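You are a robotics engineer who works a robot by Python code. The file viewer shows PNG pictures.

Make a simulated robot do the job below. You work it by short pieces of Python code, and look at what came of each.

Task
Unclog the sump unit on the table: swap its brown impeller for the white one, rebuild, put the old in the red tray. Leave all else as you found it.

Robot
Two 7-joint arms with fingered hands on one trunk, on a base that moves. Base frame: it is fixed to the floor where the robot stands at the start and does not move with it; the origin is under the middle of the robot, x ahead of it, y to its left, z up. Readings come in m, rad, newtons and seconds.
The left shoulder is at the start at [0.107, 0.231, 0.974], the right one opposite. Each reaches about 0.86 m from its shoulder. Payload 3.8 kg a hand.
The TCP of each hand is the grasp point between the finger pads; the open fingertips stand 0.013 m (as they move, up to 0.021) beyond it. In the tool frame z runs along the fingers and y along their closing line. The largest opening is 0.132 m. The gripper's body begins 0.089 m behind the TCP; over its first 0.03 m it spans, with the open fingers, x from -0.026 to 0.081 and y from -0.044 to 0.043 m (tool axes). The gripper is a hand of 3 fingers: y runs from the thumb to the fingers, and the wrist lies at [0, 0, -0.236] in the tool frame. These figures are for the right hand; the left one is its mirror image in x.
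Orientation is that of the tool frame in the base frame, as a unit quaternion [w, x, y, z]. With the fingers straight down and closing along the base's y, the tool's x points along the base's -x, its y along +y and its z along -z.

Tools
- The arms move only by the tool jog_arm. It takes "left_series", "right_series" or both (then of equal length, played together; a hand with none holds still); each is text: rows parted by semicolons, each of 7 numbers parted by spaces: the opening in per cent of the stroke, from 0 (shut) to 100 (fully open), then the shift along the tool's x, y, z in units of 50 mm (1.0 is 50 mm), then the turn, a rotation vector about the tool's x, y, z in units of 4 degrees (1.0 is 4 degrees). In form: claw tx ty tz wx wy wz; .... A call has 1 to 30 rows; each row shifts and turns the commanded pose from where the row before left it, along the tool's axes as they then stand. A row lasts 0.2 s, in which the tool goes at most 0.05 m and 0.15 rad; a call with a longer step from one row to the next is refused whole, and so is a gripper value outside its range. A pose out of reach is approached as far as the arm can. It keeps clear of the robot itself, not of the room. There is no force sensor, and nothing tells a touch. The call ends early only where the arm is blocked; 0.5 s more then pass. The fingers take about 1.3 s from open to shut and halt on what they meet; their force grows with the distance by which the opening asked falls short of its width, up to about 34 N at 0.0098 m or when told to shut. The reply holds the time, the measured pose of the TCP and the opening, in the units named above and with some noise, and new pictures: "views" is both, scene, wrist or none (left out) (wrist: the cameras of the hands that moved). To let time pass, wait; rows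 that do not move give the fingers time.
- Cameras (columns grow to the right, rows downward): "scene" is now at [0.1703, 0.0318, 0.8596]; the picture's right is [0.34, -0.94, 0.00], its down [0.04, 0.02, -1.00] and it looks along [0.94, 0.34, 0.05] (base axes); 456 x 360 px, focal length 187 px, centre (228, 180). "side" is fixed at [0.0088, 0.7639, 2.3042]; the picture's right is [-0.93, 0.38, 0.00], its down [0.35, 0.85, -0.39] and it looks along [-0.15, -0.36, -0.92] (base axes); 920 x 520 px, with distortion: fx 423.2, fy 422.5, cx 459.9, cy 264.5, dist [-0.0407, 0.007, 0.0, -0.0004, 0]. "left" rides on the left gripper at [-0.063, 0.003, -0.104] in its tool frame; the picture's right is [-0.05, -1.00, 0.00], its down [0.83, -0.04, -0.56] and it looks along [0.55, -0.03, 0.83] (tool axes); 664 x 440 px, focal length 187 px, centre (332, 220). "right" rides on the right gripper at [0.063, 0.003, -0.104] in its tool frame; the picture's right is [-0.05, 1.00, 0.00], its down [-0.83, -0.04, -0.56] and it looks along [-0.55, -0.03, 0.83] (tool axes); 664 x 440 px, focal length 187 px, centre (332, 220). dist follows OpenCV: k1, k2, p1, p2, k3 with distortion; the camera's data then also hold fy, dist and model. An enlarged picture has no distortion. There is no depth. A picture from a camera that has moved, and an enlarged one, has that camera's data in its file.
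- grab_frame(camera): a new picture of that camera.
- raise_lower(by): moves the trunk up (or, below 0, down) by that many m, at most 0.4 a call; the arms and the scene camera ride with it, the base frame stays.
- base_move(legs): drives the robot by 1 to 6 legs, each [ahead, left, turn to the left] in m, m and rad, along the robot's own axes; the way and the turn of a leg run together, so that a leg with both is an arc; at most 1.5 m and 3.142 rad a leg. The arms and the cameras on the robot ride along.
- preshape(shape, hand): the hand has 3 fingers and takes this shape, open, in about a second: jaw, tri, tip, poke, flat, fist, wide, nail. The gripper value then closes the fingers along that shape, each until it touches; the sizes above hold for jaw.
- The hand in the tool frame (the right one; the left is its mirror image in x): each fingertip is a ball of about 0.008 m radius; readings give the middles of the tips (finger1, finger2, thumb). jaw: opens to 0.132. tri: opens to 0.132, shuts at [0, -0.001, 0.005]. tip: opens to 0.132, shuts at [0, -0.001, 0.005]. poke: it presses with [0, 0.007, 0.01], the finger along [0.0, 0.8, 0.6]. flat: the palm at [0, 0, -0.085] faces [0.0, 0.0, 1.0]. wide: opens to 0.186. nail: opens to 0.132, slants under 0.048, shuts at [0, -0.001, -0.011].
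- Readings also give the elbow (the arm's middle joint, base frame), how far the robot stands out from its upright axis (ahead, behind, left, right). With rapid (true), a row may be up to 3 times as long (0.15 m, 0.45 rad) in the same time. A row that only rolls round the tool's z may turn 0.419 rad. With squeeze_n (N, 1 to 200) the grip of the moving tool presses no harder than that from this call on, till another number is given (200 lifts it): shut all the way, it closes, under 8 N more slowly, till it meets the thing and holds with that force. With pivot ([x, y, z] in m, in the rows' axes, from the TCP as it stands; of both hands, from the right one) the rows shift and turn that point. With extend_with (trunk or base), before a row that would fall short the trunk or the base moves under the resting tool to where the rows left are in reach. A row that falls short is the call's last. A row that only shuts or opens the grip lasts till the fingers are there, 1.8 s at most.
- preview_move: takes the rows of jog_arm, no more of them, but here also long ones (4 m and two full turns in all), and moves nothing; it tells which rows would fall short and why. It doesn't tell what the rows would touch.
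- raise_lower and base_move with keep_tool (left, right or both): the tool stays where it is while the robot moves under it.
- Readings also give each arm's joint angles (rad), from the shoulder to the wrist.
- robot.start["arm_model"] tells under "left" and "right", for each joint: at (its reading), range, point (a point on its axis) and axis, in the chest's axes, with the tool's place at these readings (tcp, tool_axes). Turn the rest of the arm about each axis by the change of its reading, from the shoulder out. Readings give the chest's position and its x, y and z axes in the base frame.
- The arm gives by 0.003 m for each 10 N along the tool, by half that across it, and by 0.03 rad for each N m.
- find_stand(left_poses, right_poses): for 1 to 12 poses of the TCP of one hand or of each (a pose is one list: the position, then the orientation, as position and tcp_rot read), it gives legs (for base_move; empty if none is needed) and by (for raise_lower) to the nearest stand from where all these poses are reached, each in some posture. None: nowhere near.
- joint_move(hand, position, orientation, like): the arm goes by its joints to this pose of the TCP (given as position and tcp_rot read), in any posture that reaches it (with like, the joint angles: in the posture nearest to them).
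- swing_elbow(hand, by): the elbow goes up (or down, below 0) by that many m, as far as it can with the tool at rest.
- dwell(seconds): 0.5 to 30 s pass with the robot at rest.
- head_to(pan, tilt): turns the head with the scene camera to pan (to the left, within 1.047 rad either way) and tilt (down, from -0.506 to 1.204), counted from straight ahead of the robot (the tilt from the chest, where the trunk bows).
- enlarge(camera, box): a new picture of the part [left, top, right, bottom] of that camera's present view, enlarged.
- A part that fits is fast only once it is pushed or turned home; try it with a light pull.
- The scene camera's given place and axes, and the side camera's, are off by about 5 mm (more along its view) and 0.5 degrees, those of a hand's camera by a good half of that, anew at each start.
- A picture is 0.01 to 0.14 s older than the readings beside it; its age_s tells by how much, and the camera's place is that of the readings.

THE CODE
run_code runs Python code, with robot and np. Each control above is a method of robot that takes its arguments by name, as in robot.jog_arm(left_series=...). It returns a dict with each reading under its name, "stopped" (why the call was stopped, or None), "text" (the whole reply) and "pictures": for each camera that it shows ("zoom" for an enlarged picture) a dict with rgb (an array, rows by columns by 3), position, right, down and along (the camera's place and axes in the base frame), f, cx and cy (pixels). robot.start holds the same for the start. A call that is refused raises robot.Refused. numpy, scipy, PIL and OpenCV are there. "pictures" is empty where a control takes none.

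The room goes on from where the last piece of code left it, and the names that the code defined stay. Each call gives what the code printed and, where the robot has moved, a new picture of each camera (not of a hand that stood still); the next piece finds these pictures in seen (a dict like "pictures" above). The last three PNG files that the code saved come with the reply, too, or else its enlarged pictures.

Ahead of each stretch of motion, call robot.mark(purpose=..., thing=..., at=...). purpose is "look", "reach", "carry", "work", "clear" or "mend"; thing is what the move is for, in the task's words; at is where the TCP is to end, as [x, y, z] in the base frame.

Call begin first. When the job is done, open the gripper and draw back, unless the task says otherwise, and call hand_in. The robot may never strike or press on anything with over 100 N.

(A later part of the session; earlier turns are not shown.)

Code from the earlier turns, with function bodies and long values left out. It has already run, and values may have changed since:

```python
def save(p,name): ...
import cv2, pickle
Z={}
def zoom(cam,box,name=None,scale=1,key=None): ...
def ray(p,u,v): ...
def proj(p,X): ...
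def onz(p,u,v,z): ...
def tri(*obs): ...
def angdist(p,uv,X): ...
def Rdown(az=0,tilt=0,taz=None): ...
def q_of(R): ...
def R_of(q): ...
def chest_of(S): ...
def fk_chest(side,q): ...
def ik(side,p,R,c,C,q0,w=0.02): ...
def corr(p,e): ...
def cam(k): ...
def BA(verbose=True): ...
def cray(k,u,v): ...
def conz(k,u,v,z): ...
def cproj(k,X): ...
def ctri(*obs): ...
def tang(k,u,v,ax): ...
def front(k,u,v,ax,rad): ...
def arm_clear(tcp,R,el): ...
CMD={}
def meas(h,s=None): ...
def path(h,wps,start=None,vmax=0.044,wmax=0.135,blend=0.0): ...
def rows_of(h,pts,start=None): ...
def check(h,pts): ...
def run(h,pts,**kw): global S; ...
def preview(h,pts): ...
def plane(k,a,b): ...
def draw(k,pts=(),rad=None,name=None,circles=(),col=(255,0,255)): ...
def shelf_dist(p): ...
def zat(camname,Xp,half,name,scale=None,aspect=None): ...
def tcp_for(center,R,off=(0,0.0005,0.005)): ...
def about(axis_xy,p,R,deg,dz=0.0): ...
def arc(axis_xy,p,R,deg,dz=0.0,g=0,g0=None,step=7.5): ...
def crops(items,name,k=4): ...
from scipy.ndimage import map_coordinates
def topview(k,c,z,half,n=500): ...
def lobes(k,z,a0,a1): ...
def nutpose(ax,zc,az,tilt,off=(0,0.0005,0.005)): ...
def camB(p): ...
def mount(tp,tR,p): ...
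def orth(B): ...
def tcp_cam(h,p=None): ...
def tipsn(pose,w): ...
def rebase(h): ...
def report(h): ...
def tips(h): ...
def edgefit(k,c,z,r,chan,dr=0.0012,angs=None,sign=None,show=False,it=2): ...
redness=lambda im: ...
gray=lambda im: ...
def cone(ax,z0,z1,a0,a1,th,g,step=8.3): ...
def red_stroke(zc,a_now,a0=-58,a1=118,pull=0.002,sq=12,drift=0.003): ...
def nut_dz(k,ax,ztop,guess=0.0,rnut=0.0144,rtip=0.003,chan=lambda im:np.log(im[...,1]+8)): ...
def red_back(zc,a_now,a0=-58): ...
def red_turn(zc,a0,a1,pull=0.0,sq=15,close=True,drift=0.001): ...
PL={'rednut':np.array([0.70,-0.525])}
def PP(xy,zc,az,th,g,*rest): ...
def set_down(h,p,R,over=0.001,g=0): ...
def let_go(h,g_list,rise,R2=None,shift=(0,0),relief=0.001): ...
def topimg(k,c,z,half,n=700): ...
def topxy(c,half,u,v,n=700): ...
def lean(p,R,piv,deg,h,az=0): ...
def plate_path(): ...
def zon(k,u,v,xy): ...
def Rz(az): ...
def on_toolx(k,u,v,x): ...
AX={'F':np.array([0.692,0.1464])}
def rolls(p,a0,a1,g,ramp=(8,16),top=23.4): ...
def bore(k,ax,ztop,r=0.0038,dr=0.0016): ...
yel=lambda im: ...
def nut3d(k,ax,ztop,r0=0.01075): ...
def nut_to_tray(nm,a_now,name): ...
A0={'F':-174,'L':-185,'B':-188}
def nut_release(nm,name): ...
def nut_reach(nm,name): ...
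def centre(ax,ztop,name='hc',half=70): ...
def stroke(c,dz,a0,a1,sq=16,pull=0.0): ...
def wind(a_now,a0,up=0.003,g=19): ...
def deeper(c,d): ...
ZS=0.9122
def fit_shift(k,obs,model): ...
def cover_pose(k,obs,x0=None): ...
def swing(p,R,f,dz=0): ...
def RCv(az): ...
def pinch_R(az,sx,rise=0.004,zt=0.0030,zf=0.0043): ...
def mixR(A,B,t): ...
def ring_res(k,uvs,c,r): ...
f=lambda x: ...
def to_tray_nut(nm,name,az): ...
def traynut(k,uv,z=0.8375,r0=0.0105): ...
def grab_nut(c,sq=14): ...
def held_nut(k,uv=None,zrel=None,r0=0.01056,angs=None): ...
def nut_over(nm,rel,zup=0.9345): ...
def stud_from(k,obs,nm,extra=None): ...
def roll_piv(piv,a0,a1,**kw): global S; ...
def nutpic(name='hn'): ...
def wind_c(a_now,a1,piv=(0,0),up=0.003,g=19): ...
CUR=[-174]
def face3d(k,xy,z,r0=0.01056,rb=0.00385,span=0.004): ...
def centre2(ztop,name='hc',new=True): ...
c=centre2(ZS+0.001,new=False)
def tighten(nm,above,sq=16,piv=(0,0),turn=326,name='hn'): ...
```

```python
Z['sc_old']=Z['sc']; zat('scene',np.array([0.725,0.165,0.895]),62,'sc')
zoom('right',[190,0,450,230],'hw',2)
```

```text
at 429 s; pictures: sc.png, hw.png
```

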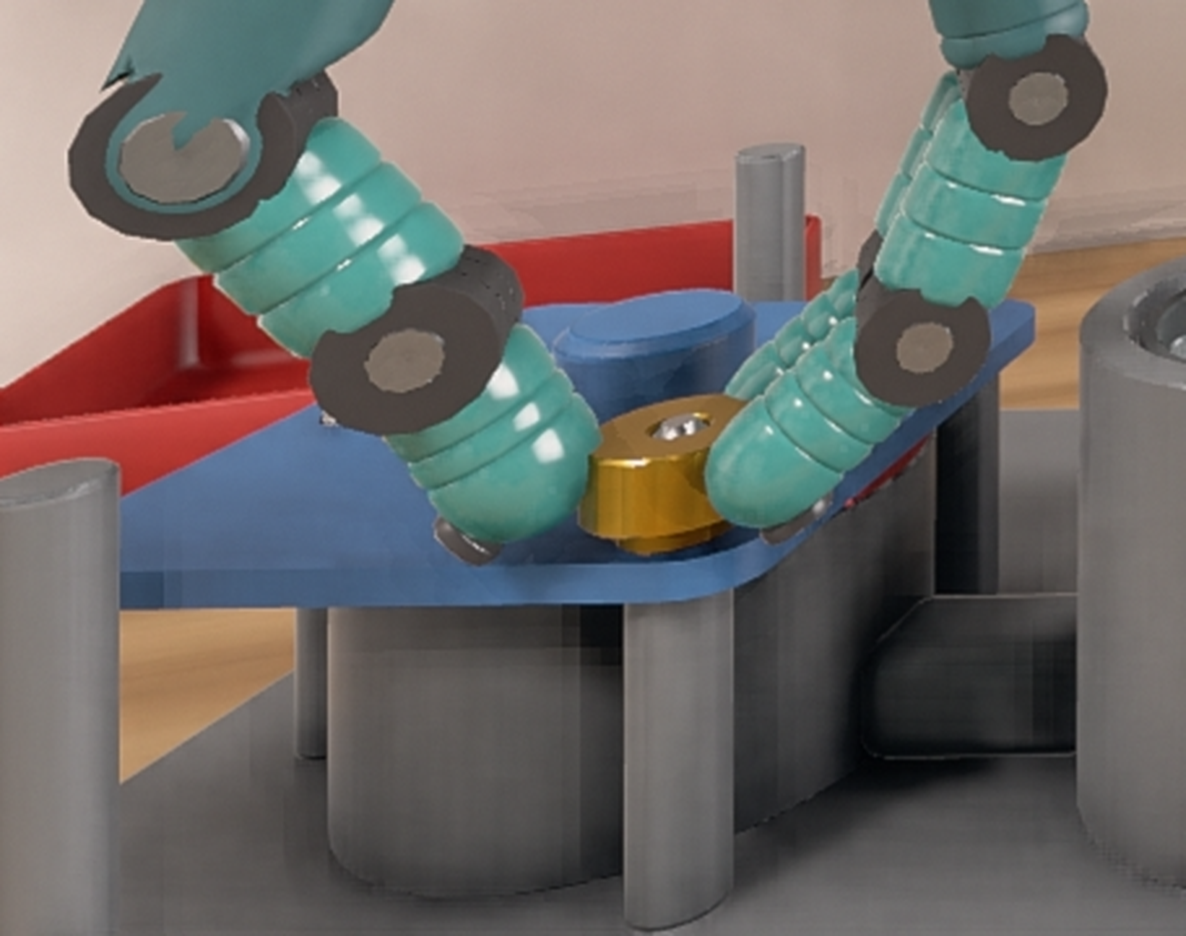

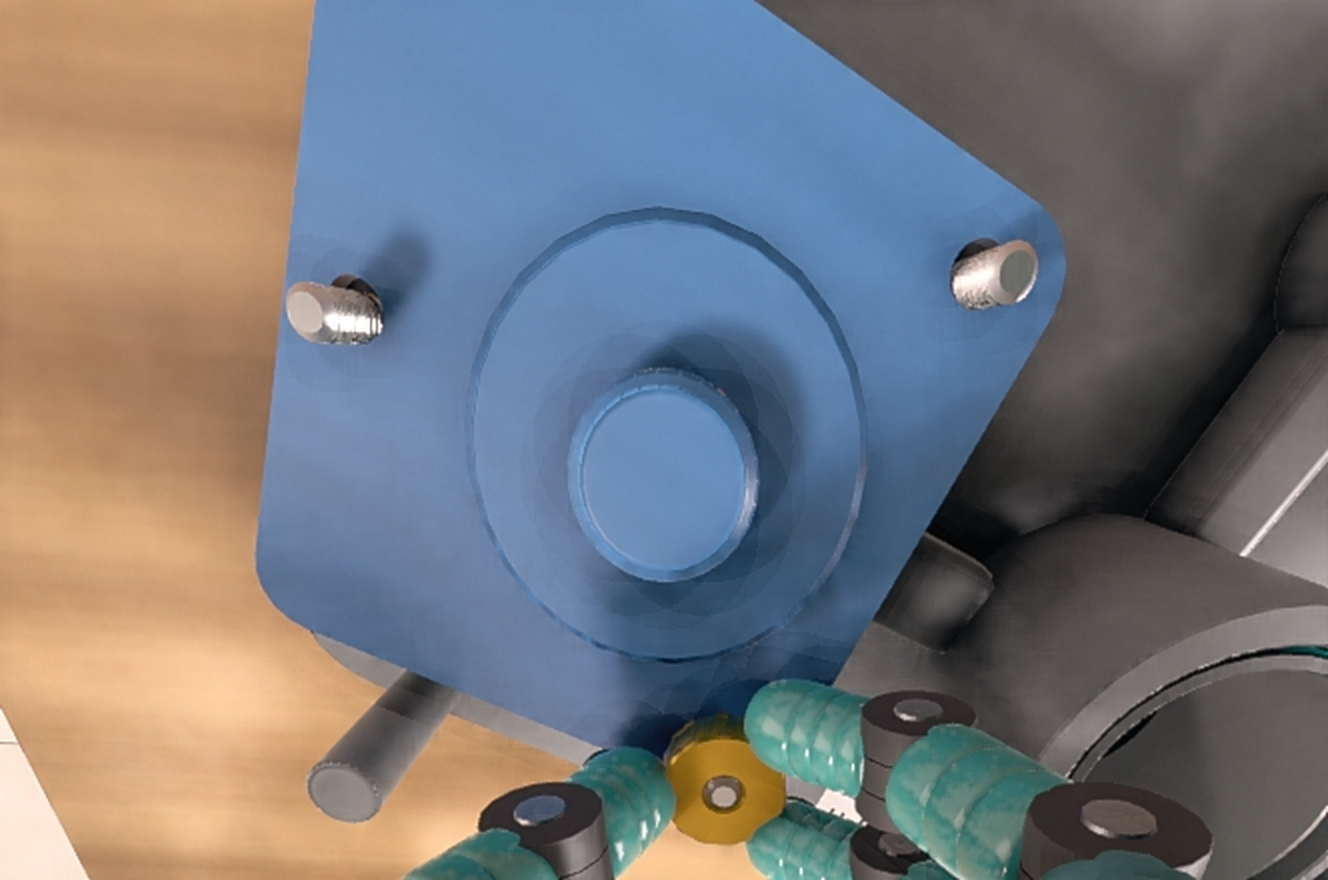

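```python
tighten('F',-0.0007,sq=24,piv=(-0.0003,0),turn=130); Z['hnA']=Z['hn']; zat('scene',np.r_[AX['F'],0.912],28,'sc')
```

```text
right t 434.2 tcp [0.6906 0.1454 0.917 ] tcp-cmd mm [ 1.4 -1.3 -0.9] rot deg [-0.25  0.12 -0.13] w 0.0251 stopped None
   tips [[0.0118, 0.0209, 0.0052], [-0.0123, 0.0213, 0.0055], [-0.0006, -0.0224, 0.0038]] elbow [0.6184, -0.1404, 1.1187] clear 0.072 q [1.909, 0.651, -1.169, 1.658, 1.595, -1.686, -2.798] chest [0.2517, 0.139, 1.1032]
nut at given z, rel tcp mm [ 0.7  0.6 -5.5] by size [ 0.6  0.6 -5.6] score 115 px [654. 440.]
right t 437.4 tcp [0.6919 0.1482 0.9141] tcp-cmd mm [ 0.7  2.1 -0.7] rot deg [ 0.57 -0.03 -0.08] w 0.0125 stopped None
   tips [[0.0119, 0.012, 0.0047], [-0.0114, 0.0084, 0.0049], [-0.0001, -0.0173, 0.003]] elbow [0.6174, -0.1418, 1.122] clear 0.074 q [1.901, 0.654, -1.176, 1.66, 1.592, -1.663, -0.536] chest [0.2513, 0.1416, 1.1048]
at 437 s; pictures: scene, right, side, hc.png, hn.png, sc.png
```

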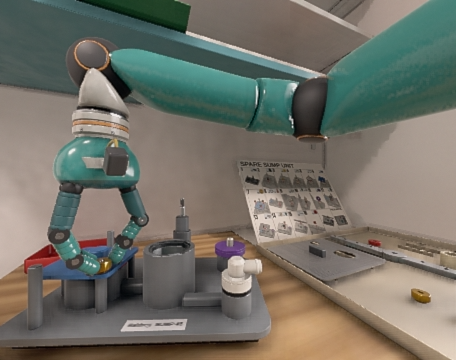

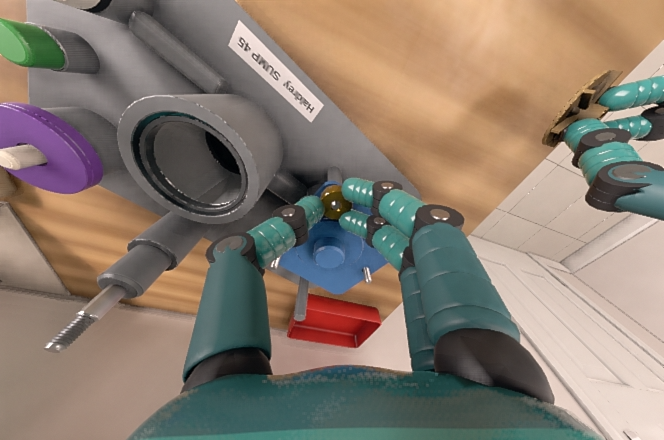

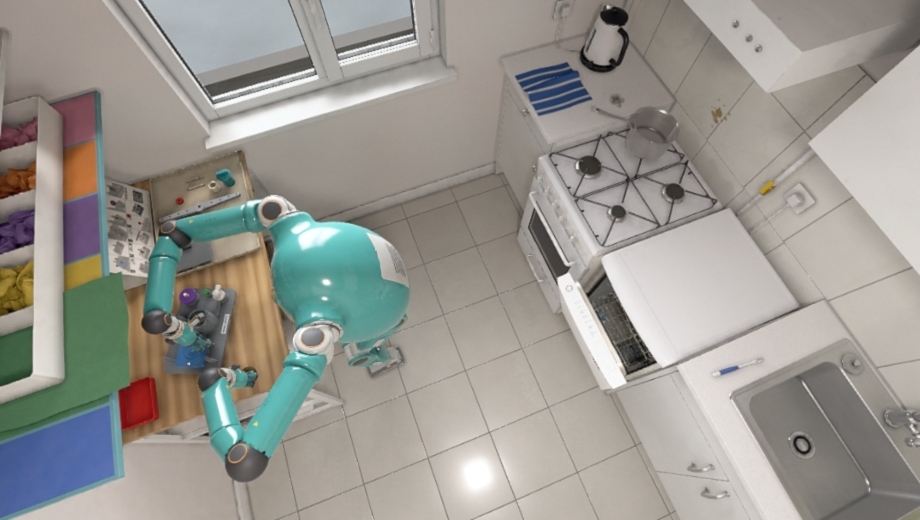

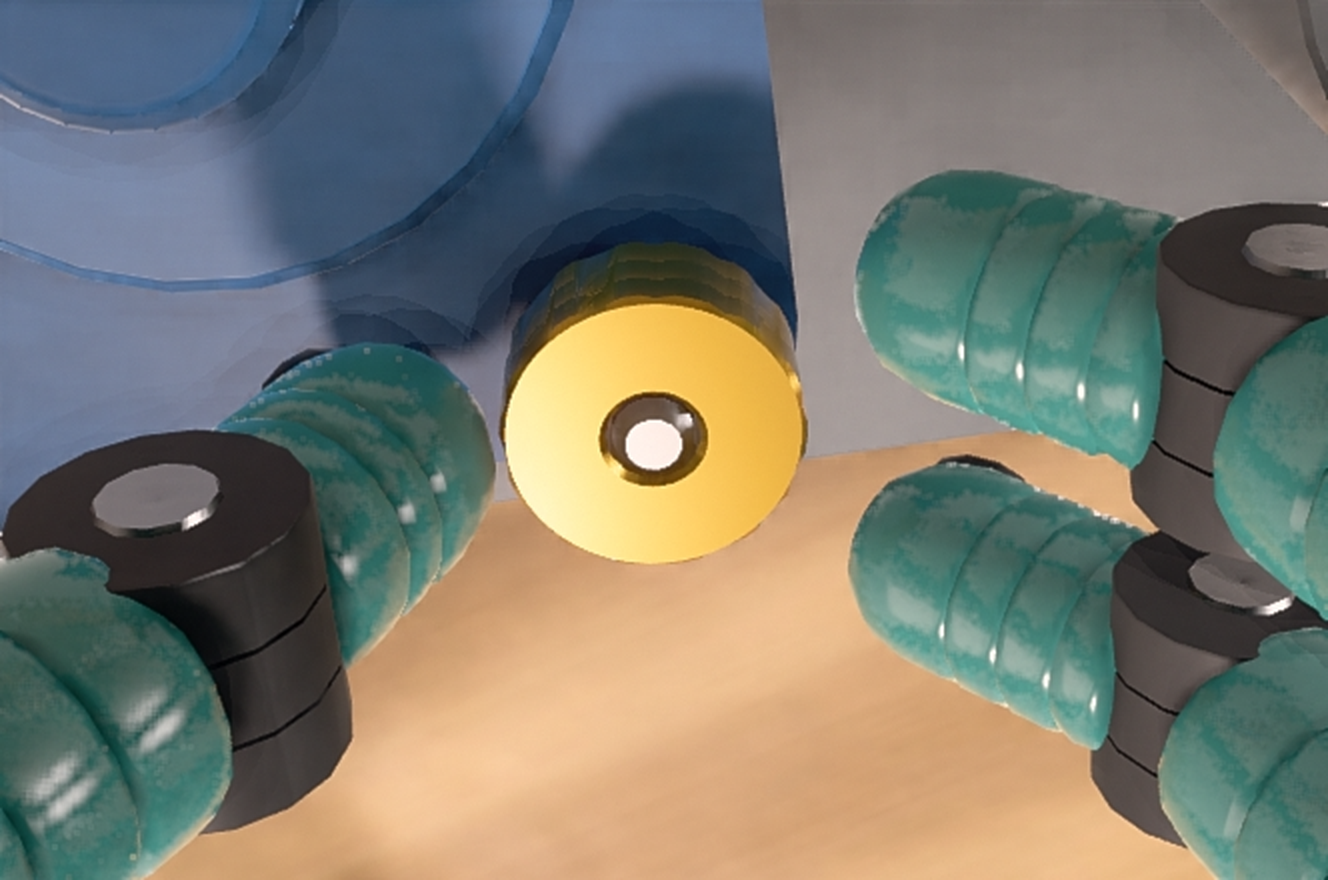

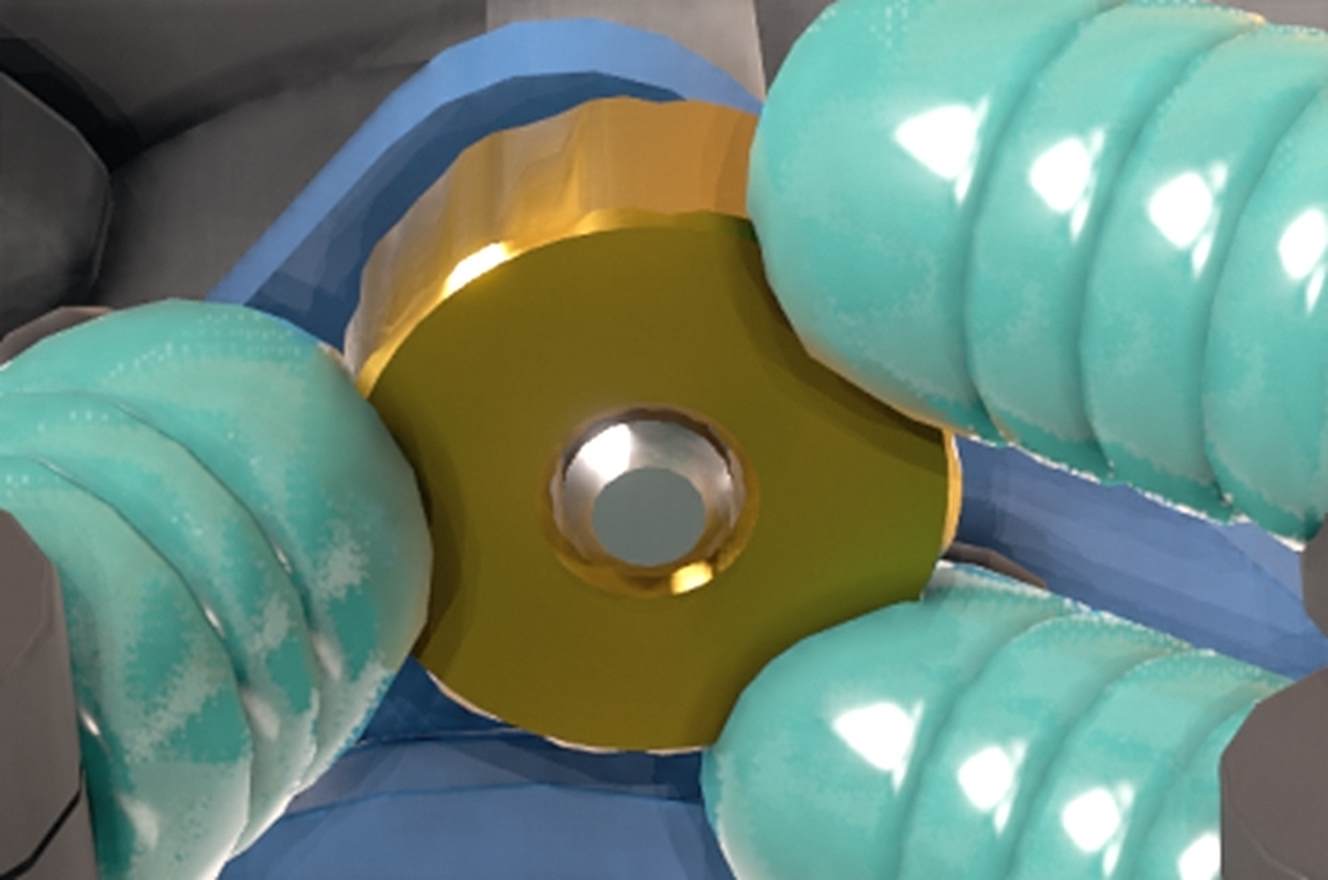

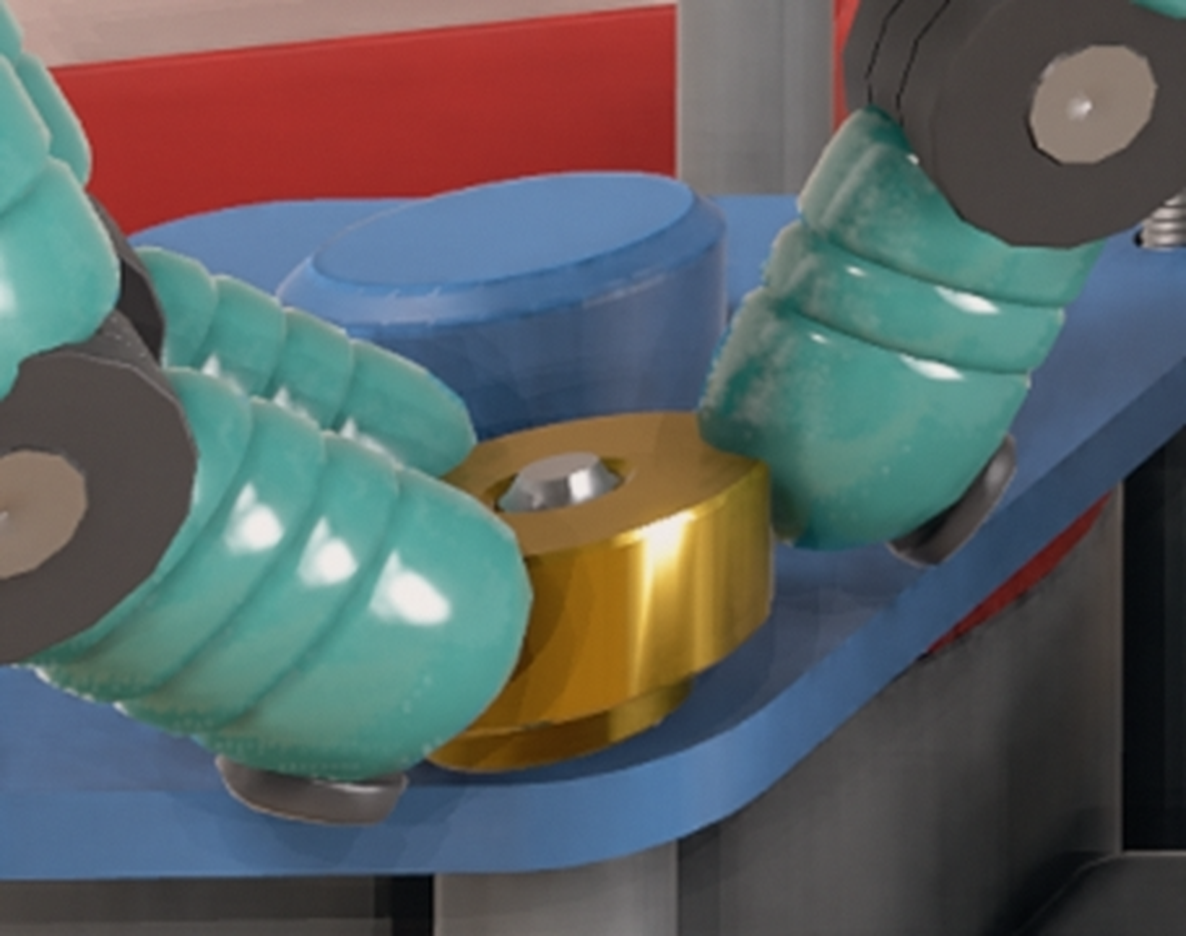

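```python
def more(d,name='hn'):
    p,R=CMD['right']; a=CUR[0]
    ok=run('right',rolls(p,a,a-d,0)); CUR[0]=a-d; nutpic(name)
more(14)
```

```text
right t 438.1 tcp [0.6917 0.1479 0.9157] tcp-cmd mm [0.4 1.9 0.8] rot deg [ 0.23  0.13 -0.23] w 0.0125 stopped None
   tips [[0.0119, 0.012, 0.0047], [-0.0114, 0.0084, 0.0049], [-0.0001, -0.0173, 0.003]] elbow [0.6193, -0.1411, 1.1167] clear 0.072 q [1.901, 0.649, -1.176, 1.655, 1.588, -1.67, -0.288] chest [0.2513, 0.1413, 1.1048]
at 438 s; pictures: scene, right, side, hn.png
```

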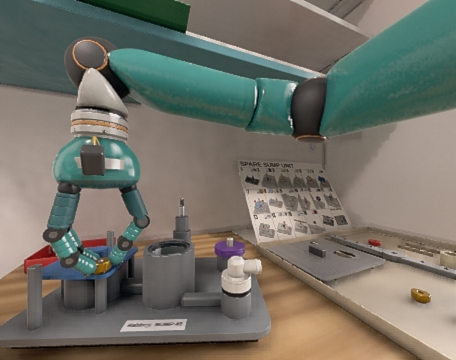

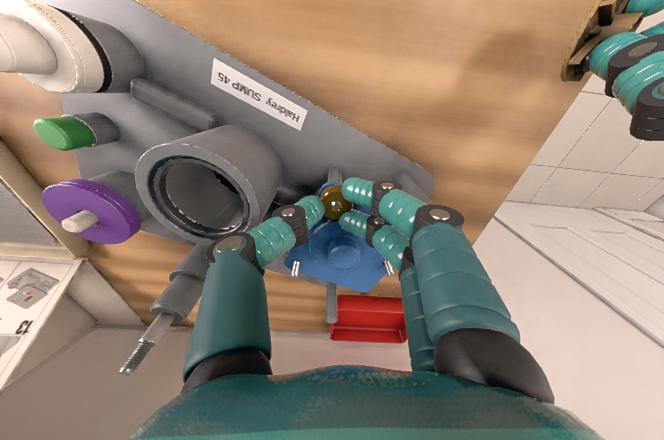

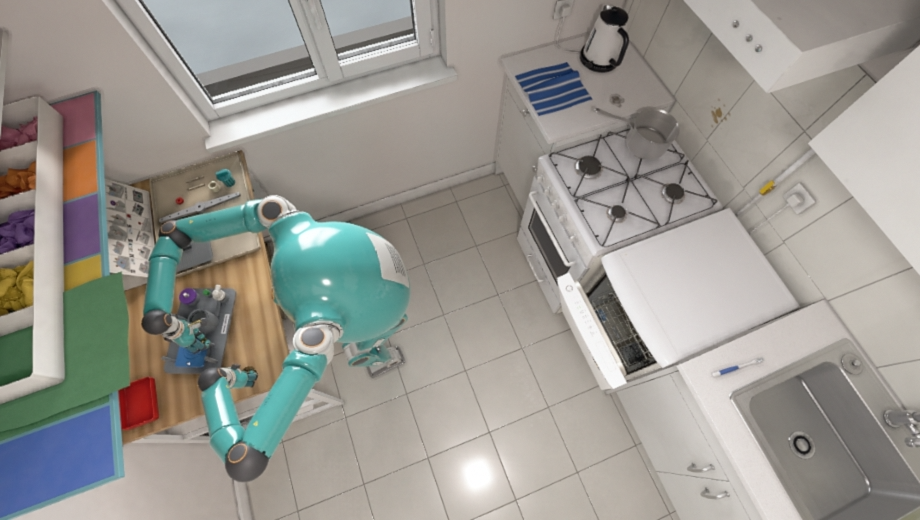

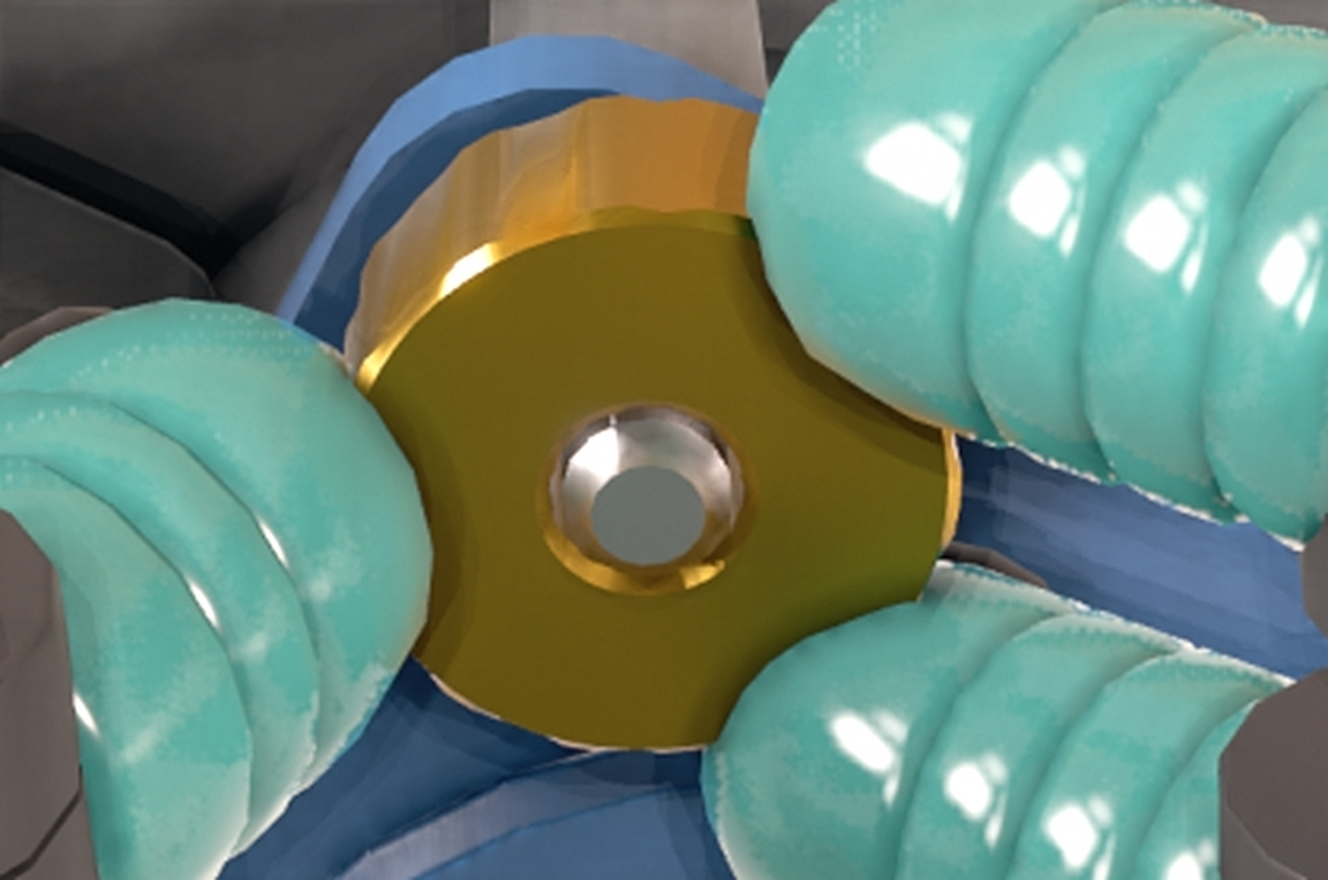

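```python
more(50)
```

```text
right t 439.4 tcp [0.6914 0.1485 0.9149] tcp-cmd mm [0.1 2.5 0.1] rot deg [-0.12 -0.16  0.18] w 0.012 stopped None
   tips [[0.0122, 0.0088, 0.0053], [-0.0118, 0.0109, 0.0053], [-0.0001, -0.0173, 0.003]] elbow [0.6176, -0.139, 1.122] clear 0.074 q [1.909, 0.649, -1.185, 1.658, 1.592, -1.67, 0.583] chest [0.2511, 0.1415, 1.1048]
at 439 s; pictures: scene, right, side, hn.png
```

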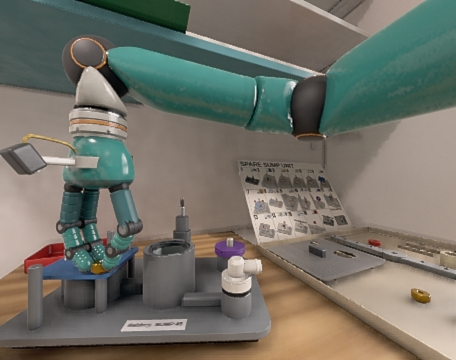

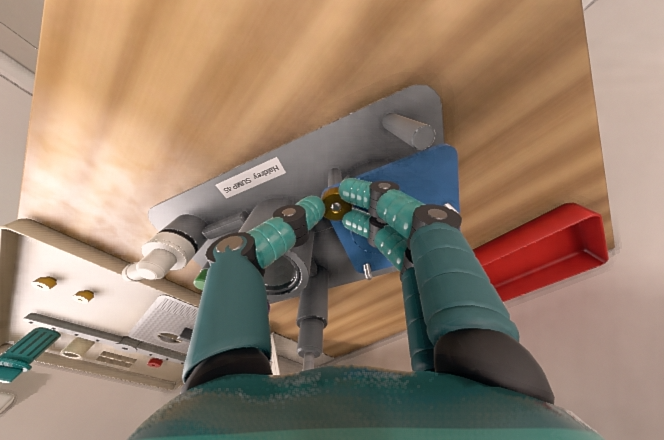

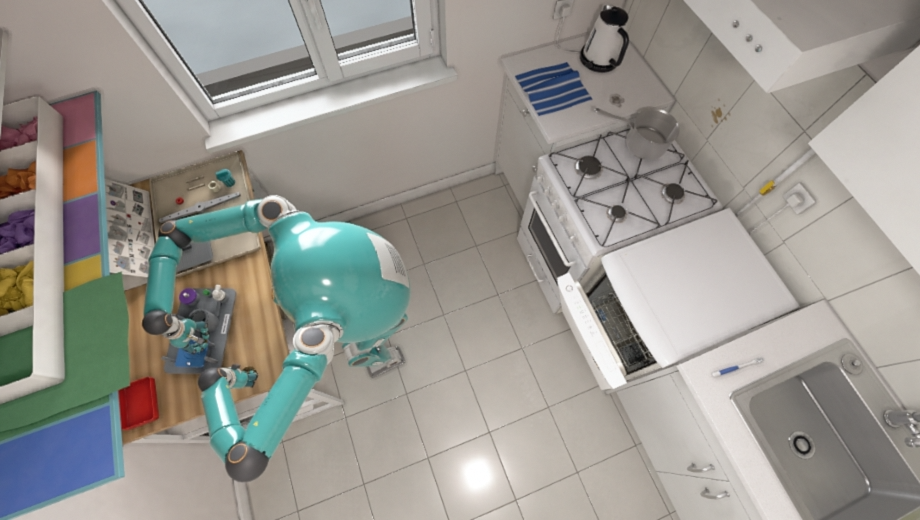

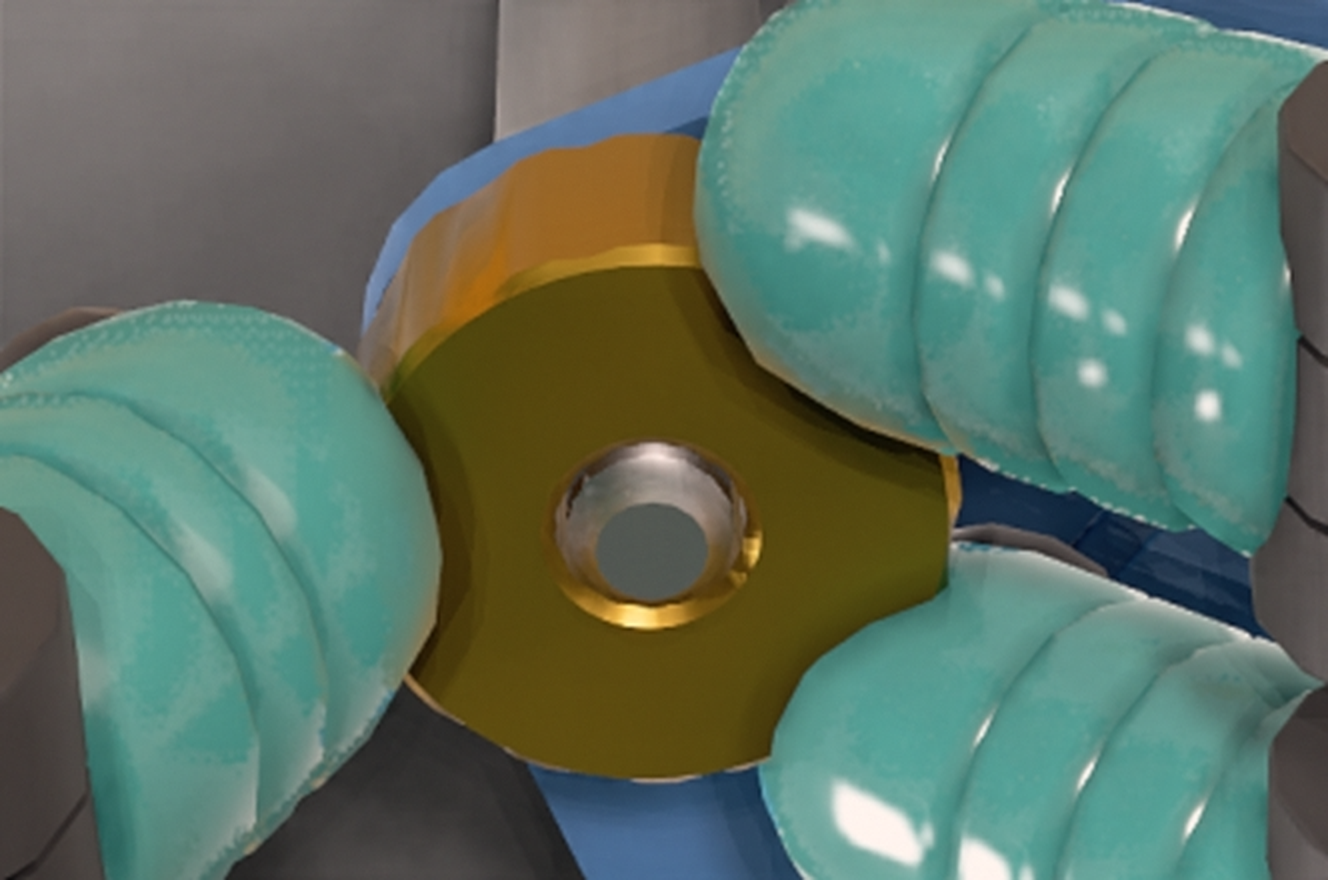

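```python
def pull_check(d=0.002):
    p,R=CMD['right']; z0=tcp_cam('right')[0][2]
    run('right',[(p+[0,0,d],R,0)],squeeze_n=16); nutpic('hp')
def leave_nut(name,rise=0.028):
    p,R=CMD['right']; robot.mark(purpose="clear",thing=name,at=[float(p[0]),float(p[1]),float(p[2]+rise)])
    run('right',[(p,R,20),(p+[0,0,0.008],R,22),(p+[-0.003,-0.002,rise],R,22)])
def to_tray_nut(nm,name,az):
    t=PL['n'+nm]; p,R=CMD['right']
    robot.mark(purpose="reach",thing=name,at=[float(t[0]),float(t[1]),0.839])
    W=[((p[0]-0.035,p[1]-0.045,0.962),Rz(az*0.85),22),((0.645,0.0,0.966),Rz(az*0.6),22),((t[0]+0.02,-0.19,0.935),Rz(az*0.22),22),((t[0],t[1]+0.008,0.878),Rz(az*0.03),22),((t[0],t[1],0.851),Rz(0),22,0.014)]
    pts=path('right',W); assert check('right',pts)>0.01
    run('right',pts)
    return centre2(0.8378)
pull_check(); leave_nut('first brass nut'); rebase('right')
c=to_tray_nut('L','second brass nut',CUR[0])
zat('scene',np.array([0.725,0.165,0.895]),50,'sc')
```

```text
right t 440.1 tcp [0.6896 0.1491 0.9167] tcp-cmd mm [-1.6  3.  -0.2] rot deg [-0.23 -0.1   0.21] w 0.0121 stopped None
   tips [[0.0124, 0.01, 0.0055], [-0.0118, 0.0109, 0.0053], [-0.0001, -0.0173, 0.003]] elbow [0.6176, -0.139, 1.122] clear 0.073 q [1.911, 0.649, -1.183, 1.656, 1.593, -1.672, 0.581] chest [0.2512, 0.1415, 1.1047]
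right t 442.0 tcp [0.6875 0.1442 0.9464] tcp-cmd mm [-0.8  0.2  1.6] rot deg [-0.1  -0.03  0.28] w 0.0303 stopped None
   tips [[0.0129, 0.0225, 0.0051], [-0.0116, 0.0237, 0.0048], [0.0004, -0.024, 0.0043]] elbow [0.6156, -0.141, 1.136] clear 0.049 q [1.95, 0.667, -1.148, 1.658, 1.639, -1.716, 0.583] chest [0.2508, 0.1412, 1.1048]
rows 16 shelf clearance 0.042 at row 1 ik err 0.0002 q [ 1.2   2.09 -1.16  2.22  1.75 -1.07 -1.08] elbow [ 0.308 -0.396  1.225]
right t 445.7 tcp [ 0.554  -0.2969  0.8481] tcp-cmd mm [-0.8  1.3 -2.9] rot deg [ 0.38  0.27 -0.11] w 0.0303 stopped None
   tips [[0.0129, 0.0225, 0.0051], [-0.0116, 0.0237, 0.0048], [0.0004, -0.024, 0.0043]] elbow [0.3044, -0.3974, 1.2176] clear 0.206 q [1.255, 2.079, -1.213, 2.218, 1.742, -1.075, -1.079] chest [0.2505, 0.1403, 1.105]
nut at given z, rel tcp mm [  0.6  -3.4 -10.3] by size [  0.7  -3.4 -10.5] score 63 px [619. 449.]
at 446 s; pictures: scene, right, side, hp.png, hc.png, sc.png
```

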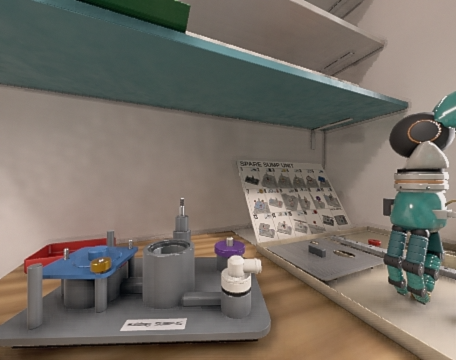

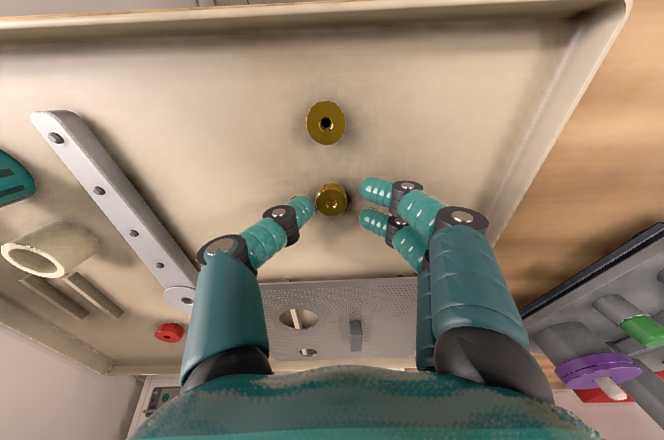

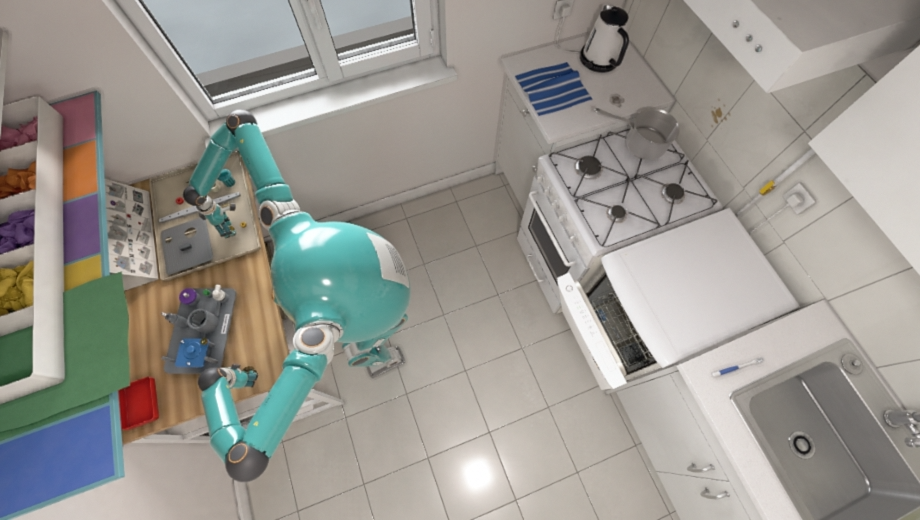

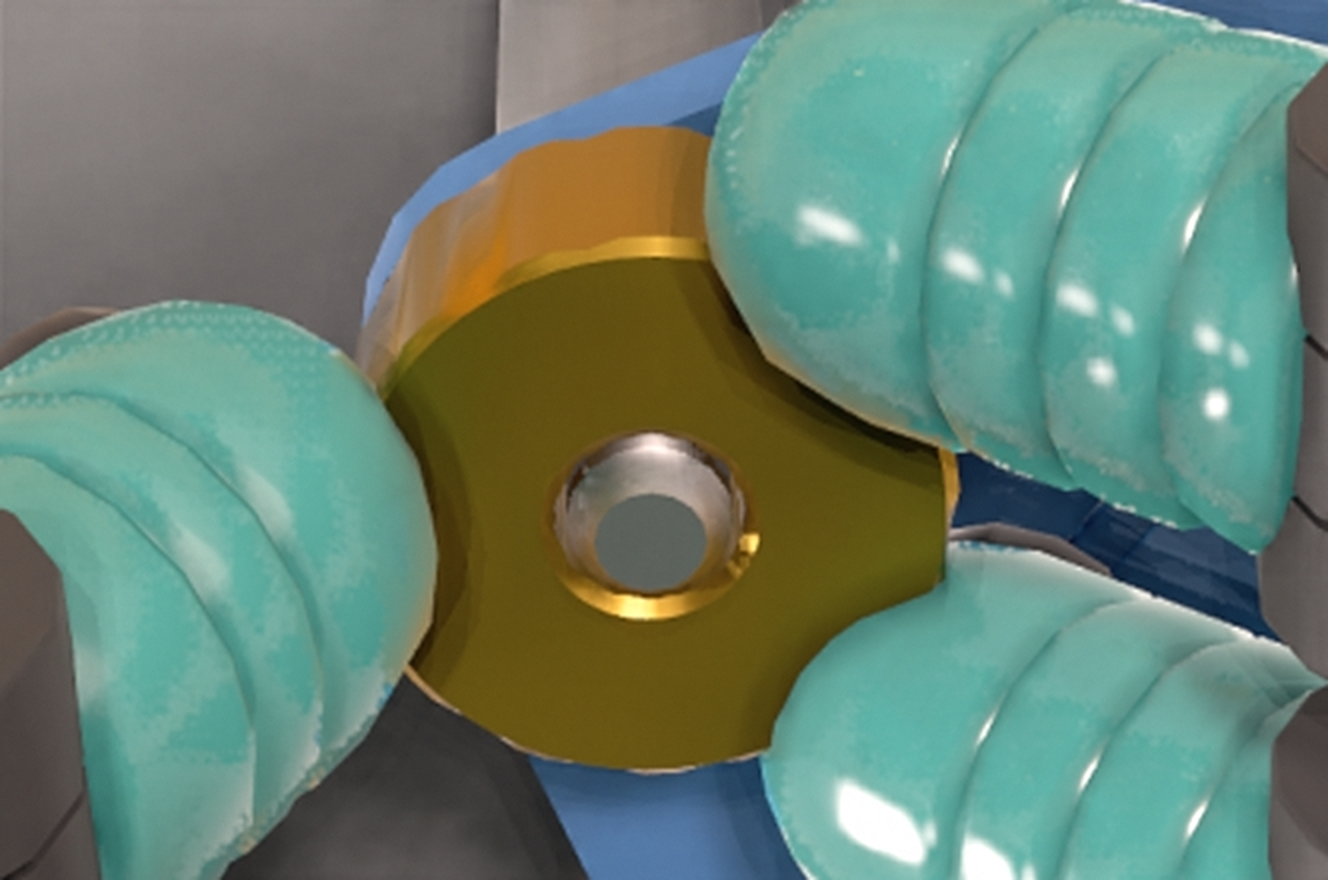

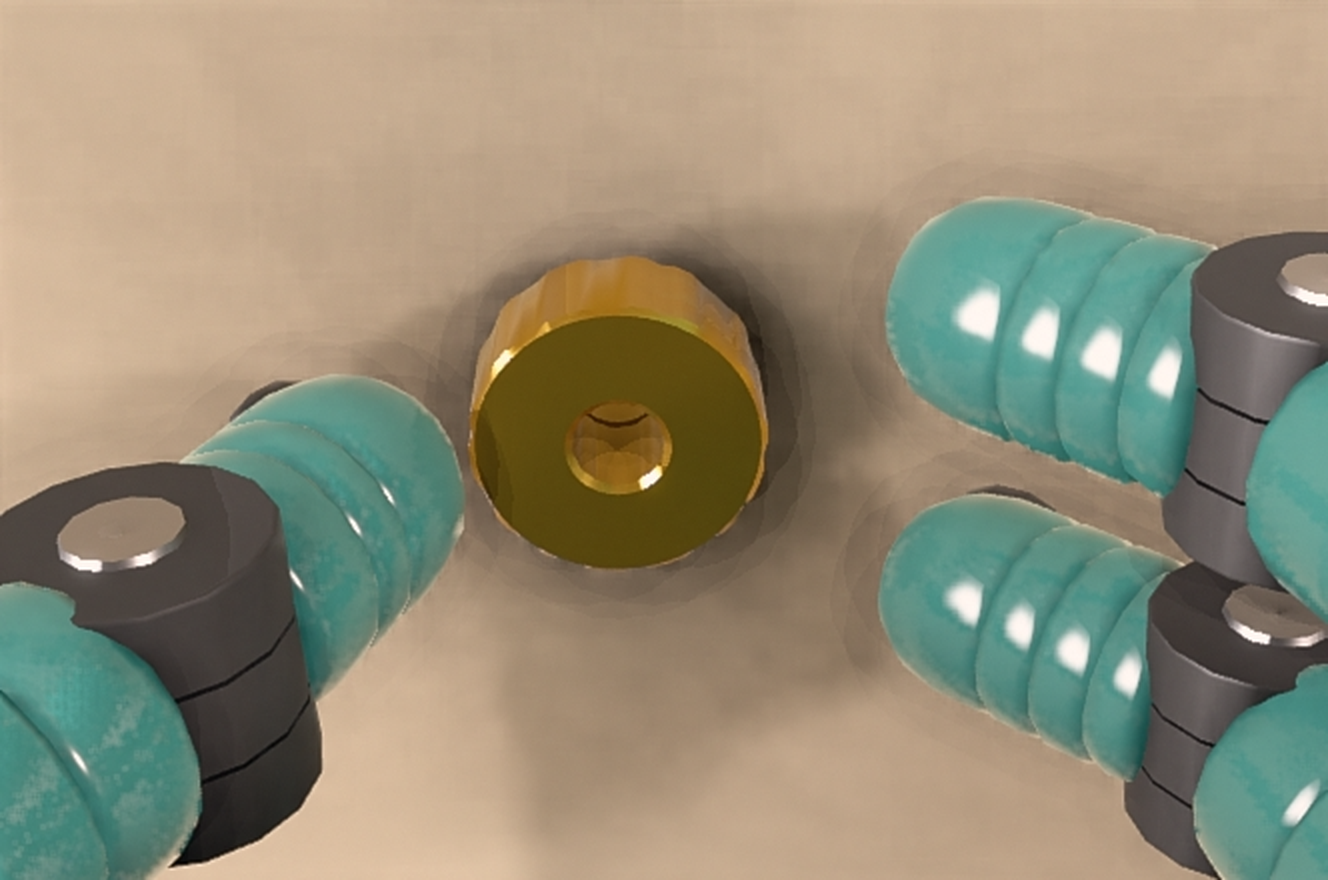

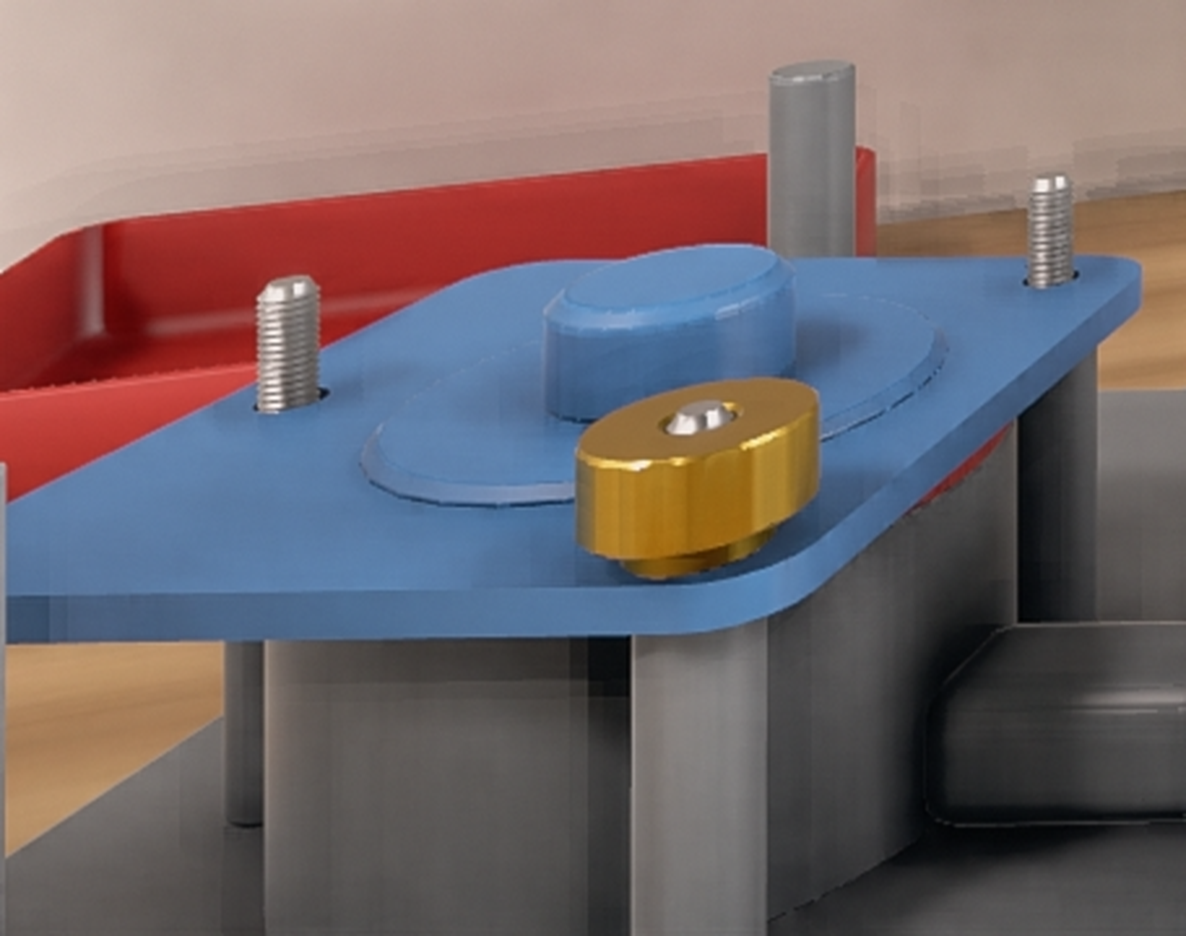

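```python
def grab_nut(c,sq=14):
    pg=np.array(c)+[0,0,0.0015]; p,R=CMD['right']
    run('right',[(pg+[0,0,0.005],Rz(0),22),(pg+[0,0,0.001],Rz(0),22),(pg,Rz(0),22),(pg,Rz(0),0),(pg,Rz(0),0)],squeeze_n=sq)
    zoom('right',[262,160,402,253],'hn',2)
grab_nut(c)
```

```text
right t 447.9 tcp [ 0.5557 -0.3011  0.8401] tcp-cmd mm [ 1.1 -0.8  0.9] rot deg [ 0.1  -0.19 -0.03] w 0.0144 stopped None
   tips [[0.0119, 0.0152, 0.0044], [-0.0119, 0.0132, 0.0053], [-0.0011, -0.0148, 0.0024]] elbow [0.3103, -0.4007, 1.2199] clear 0.212 q [1.237, 2.072, -1.227, 2.211, 1.716, -1.045, -1.077] chest [0.2504, 0.1403, 1.105]
at 448 s; pictures: scene, right, side, hn.png
```

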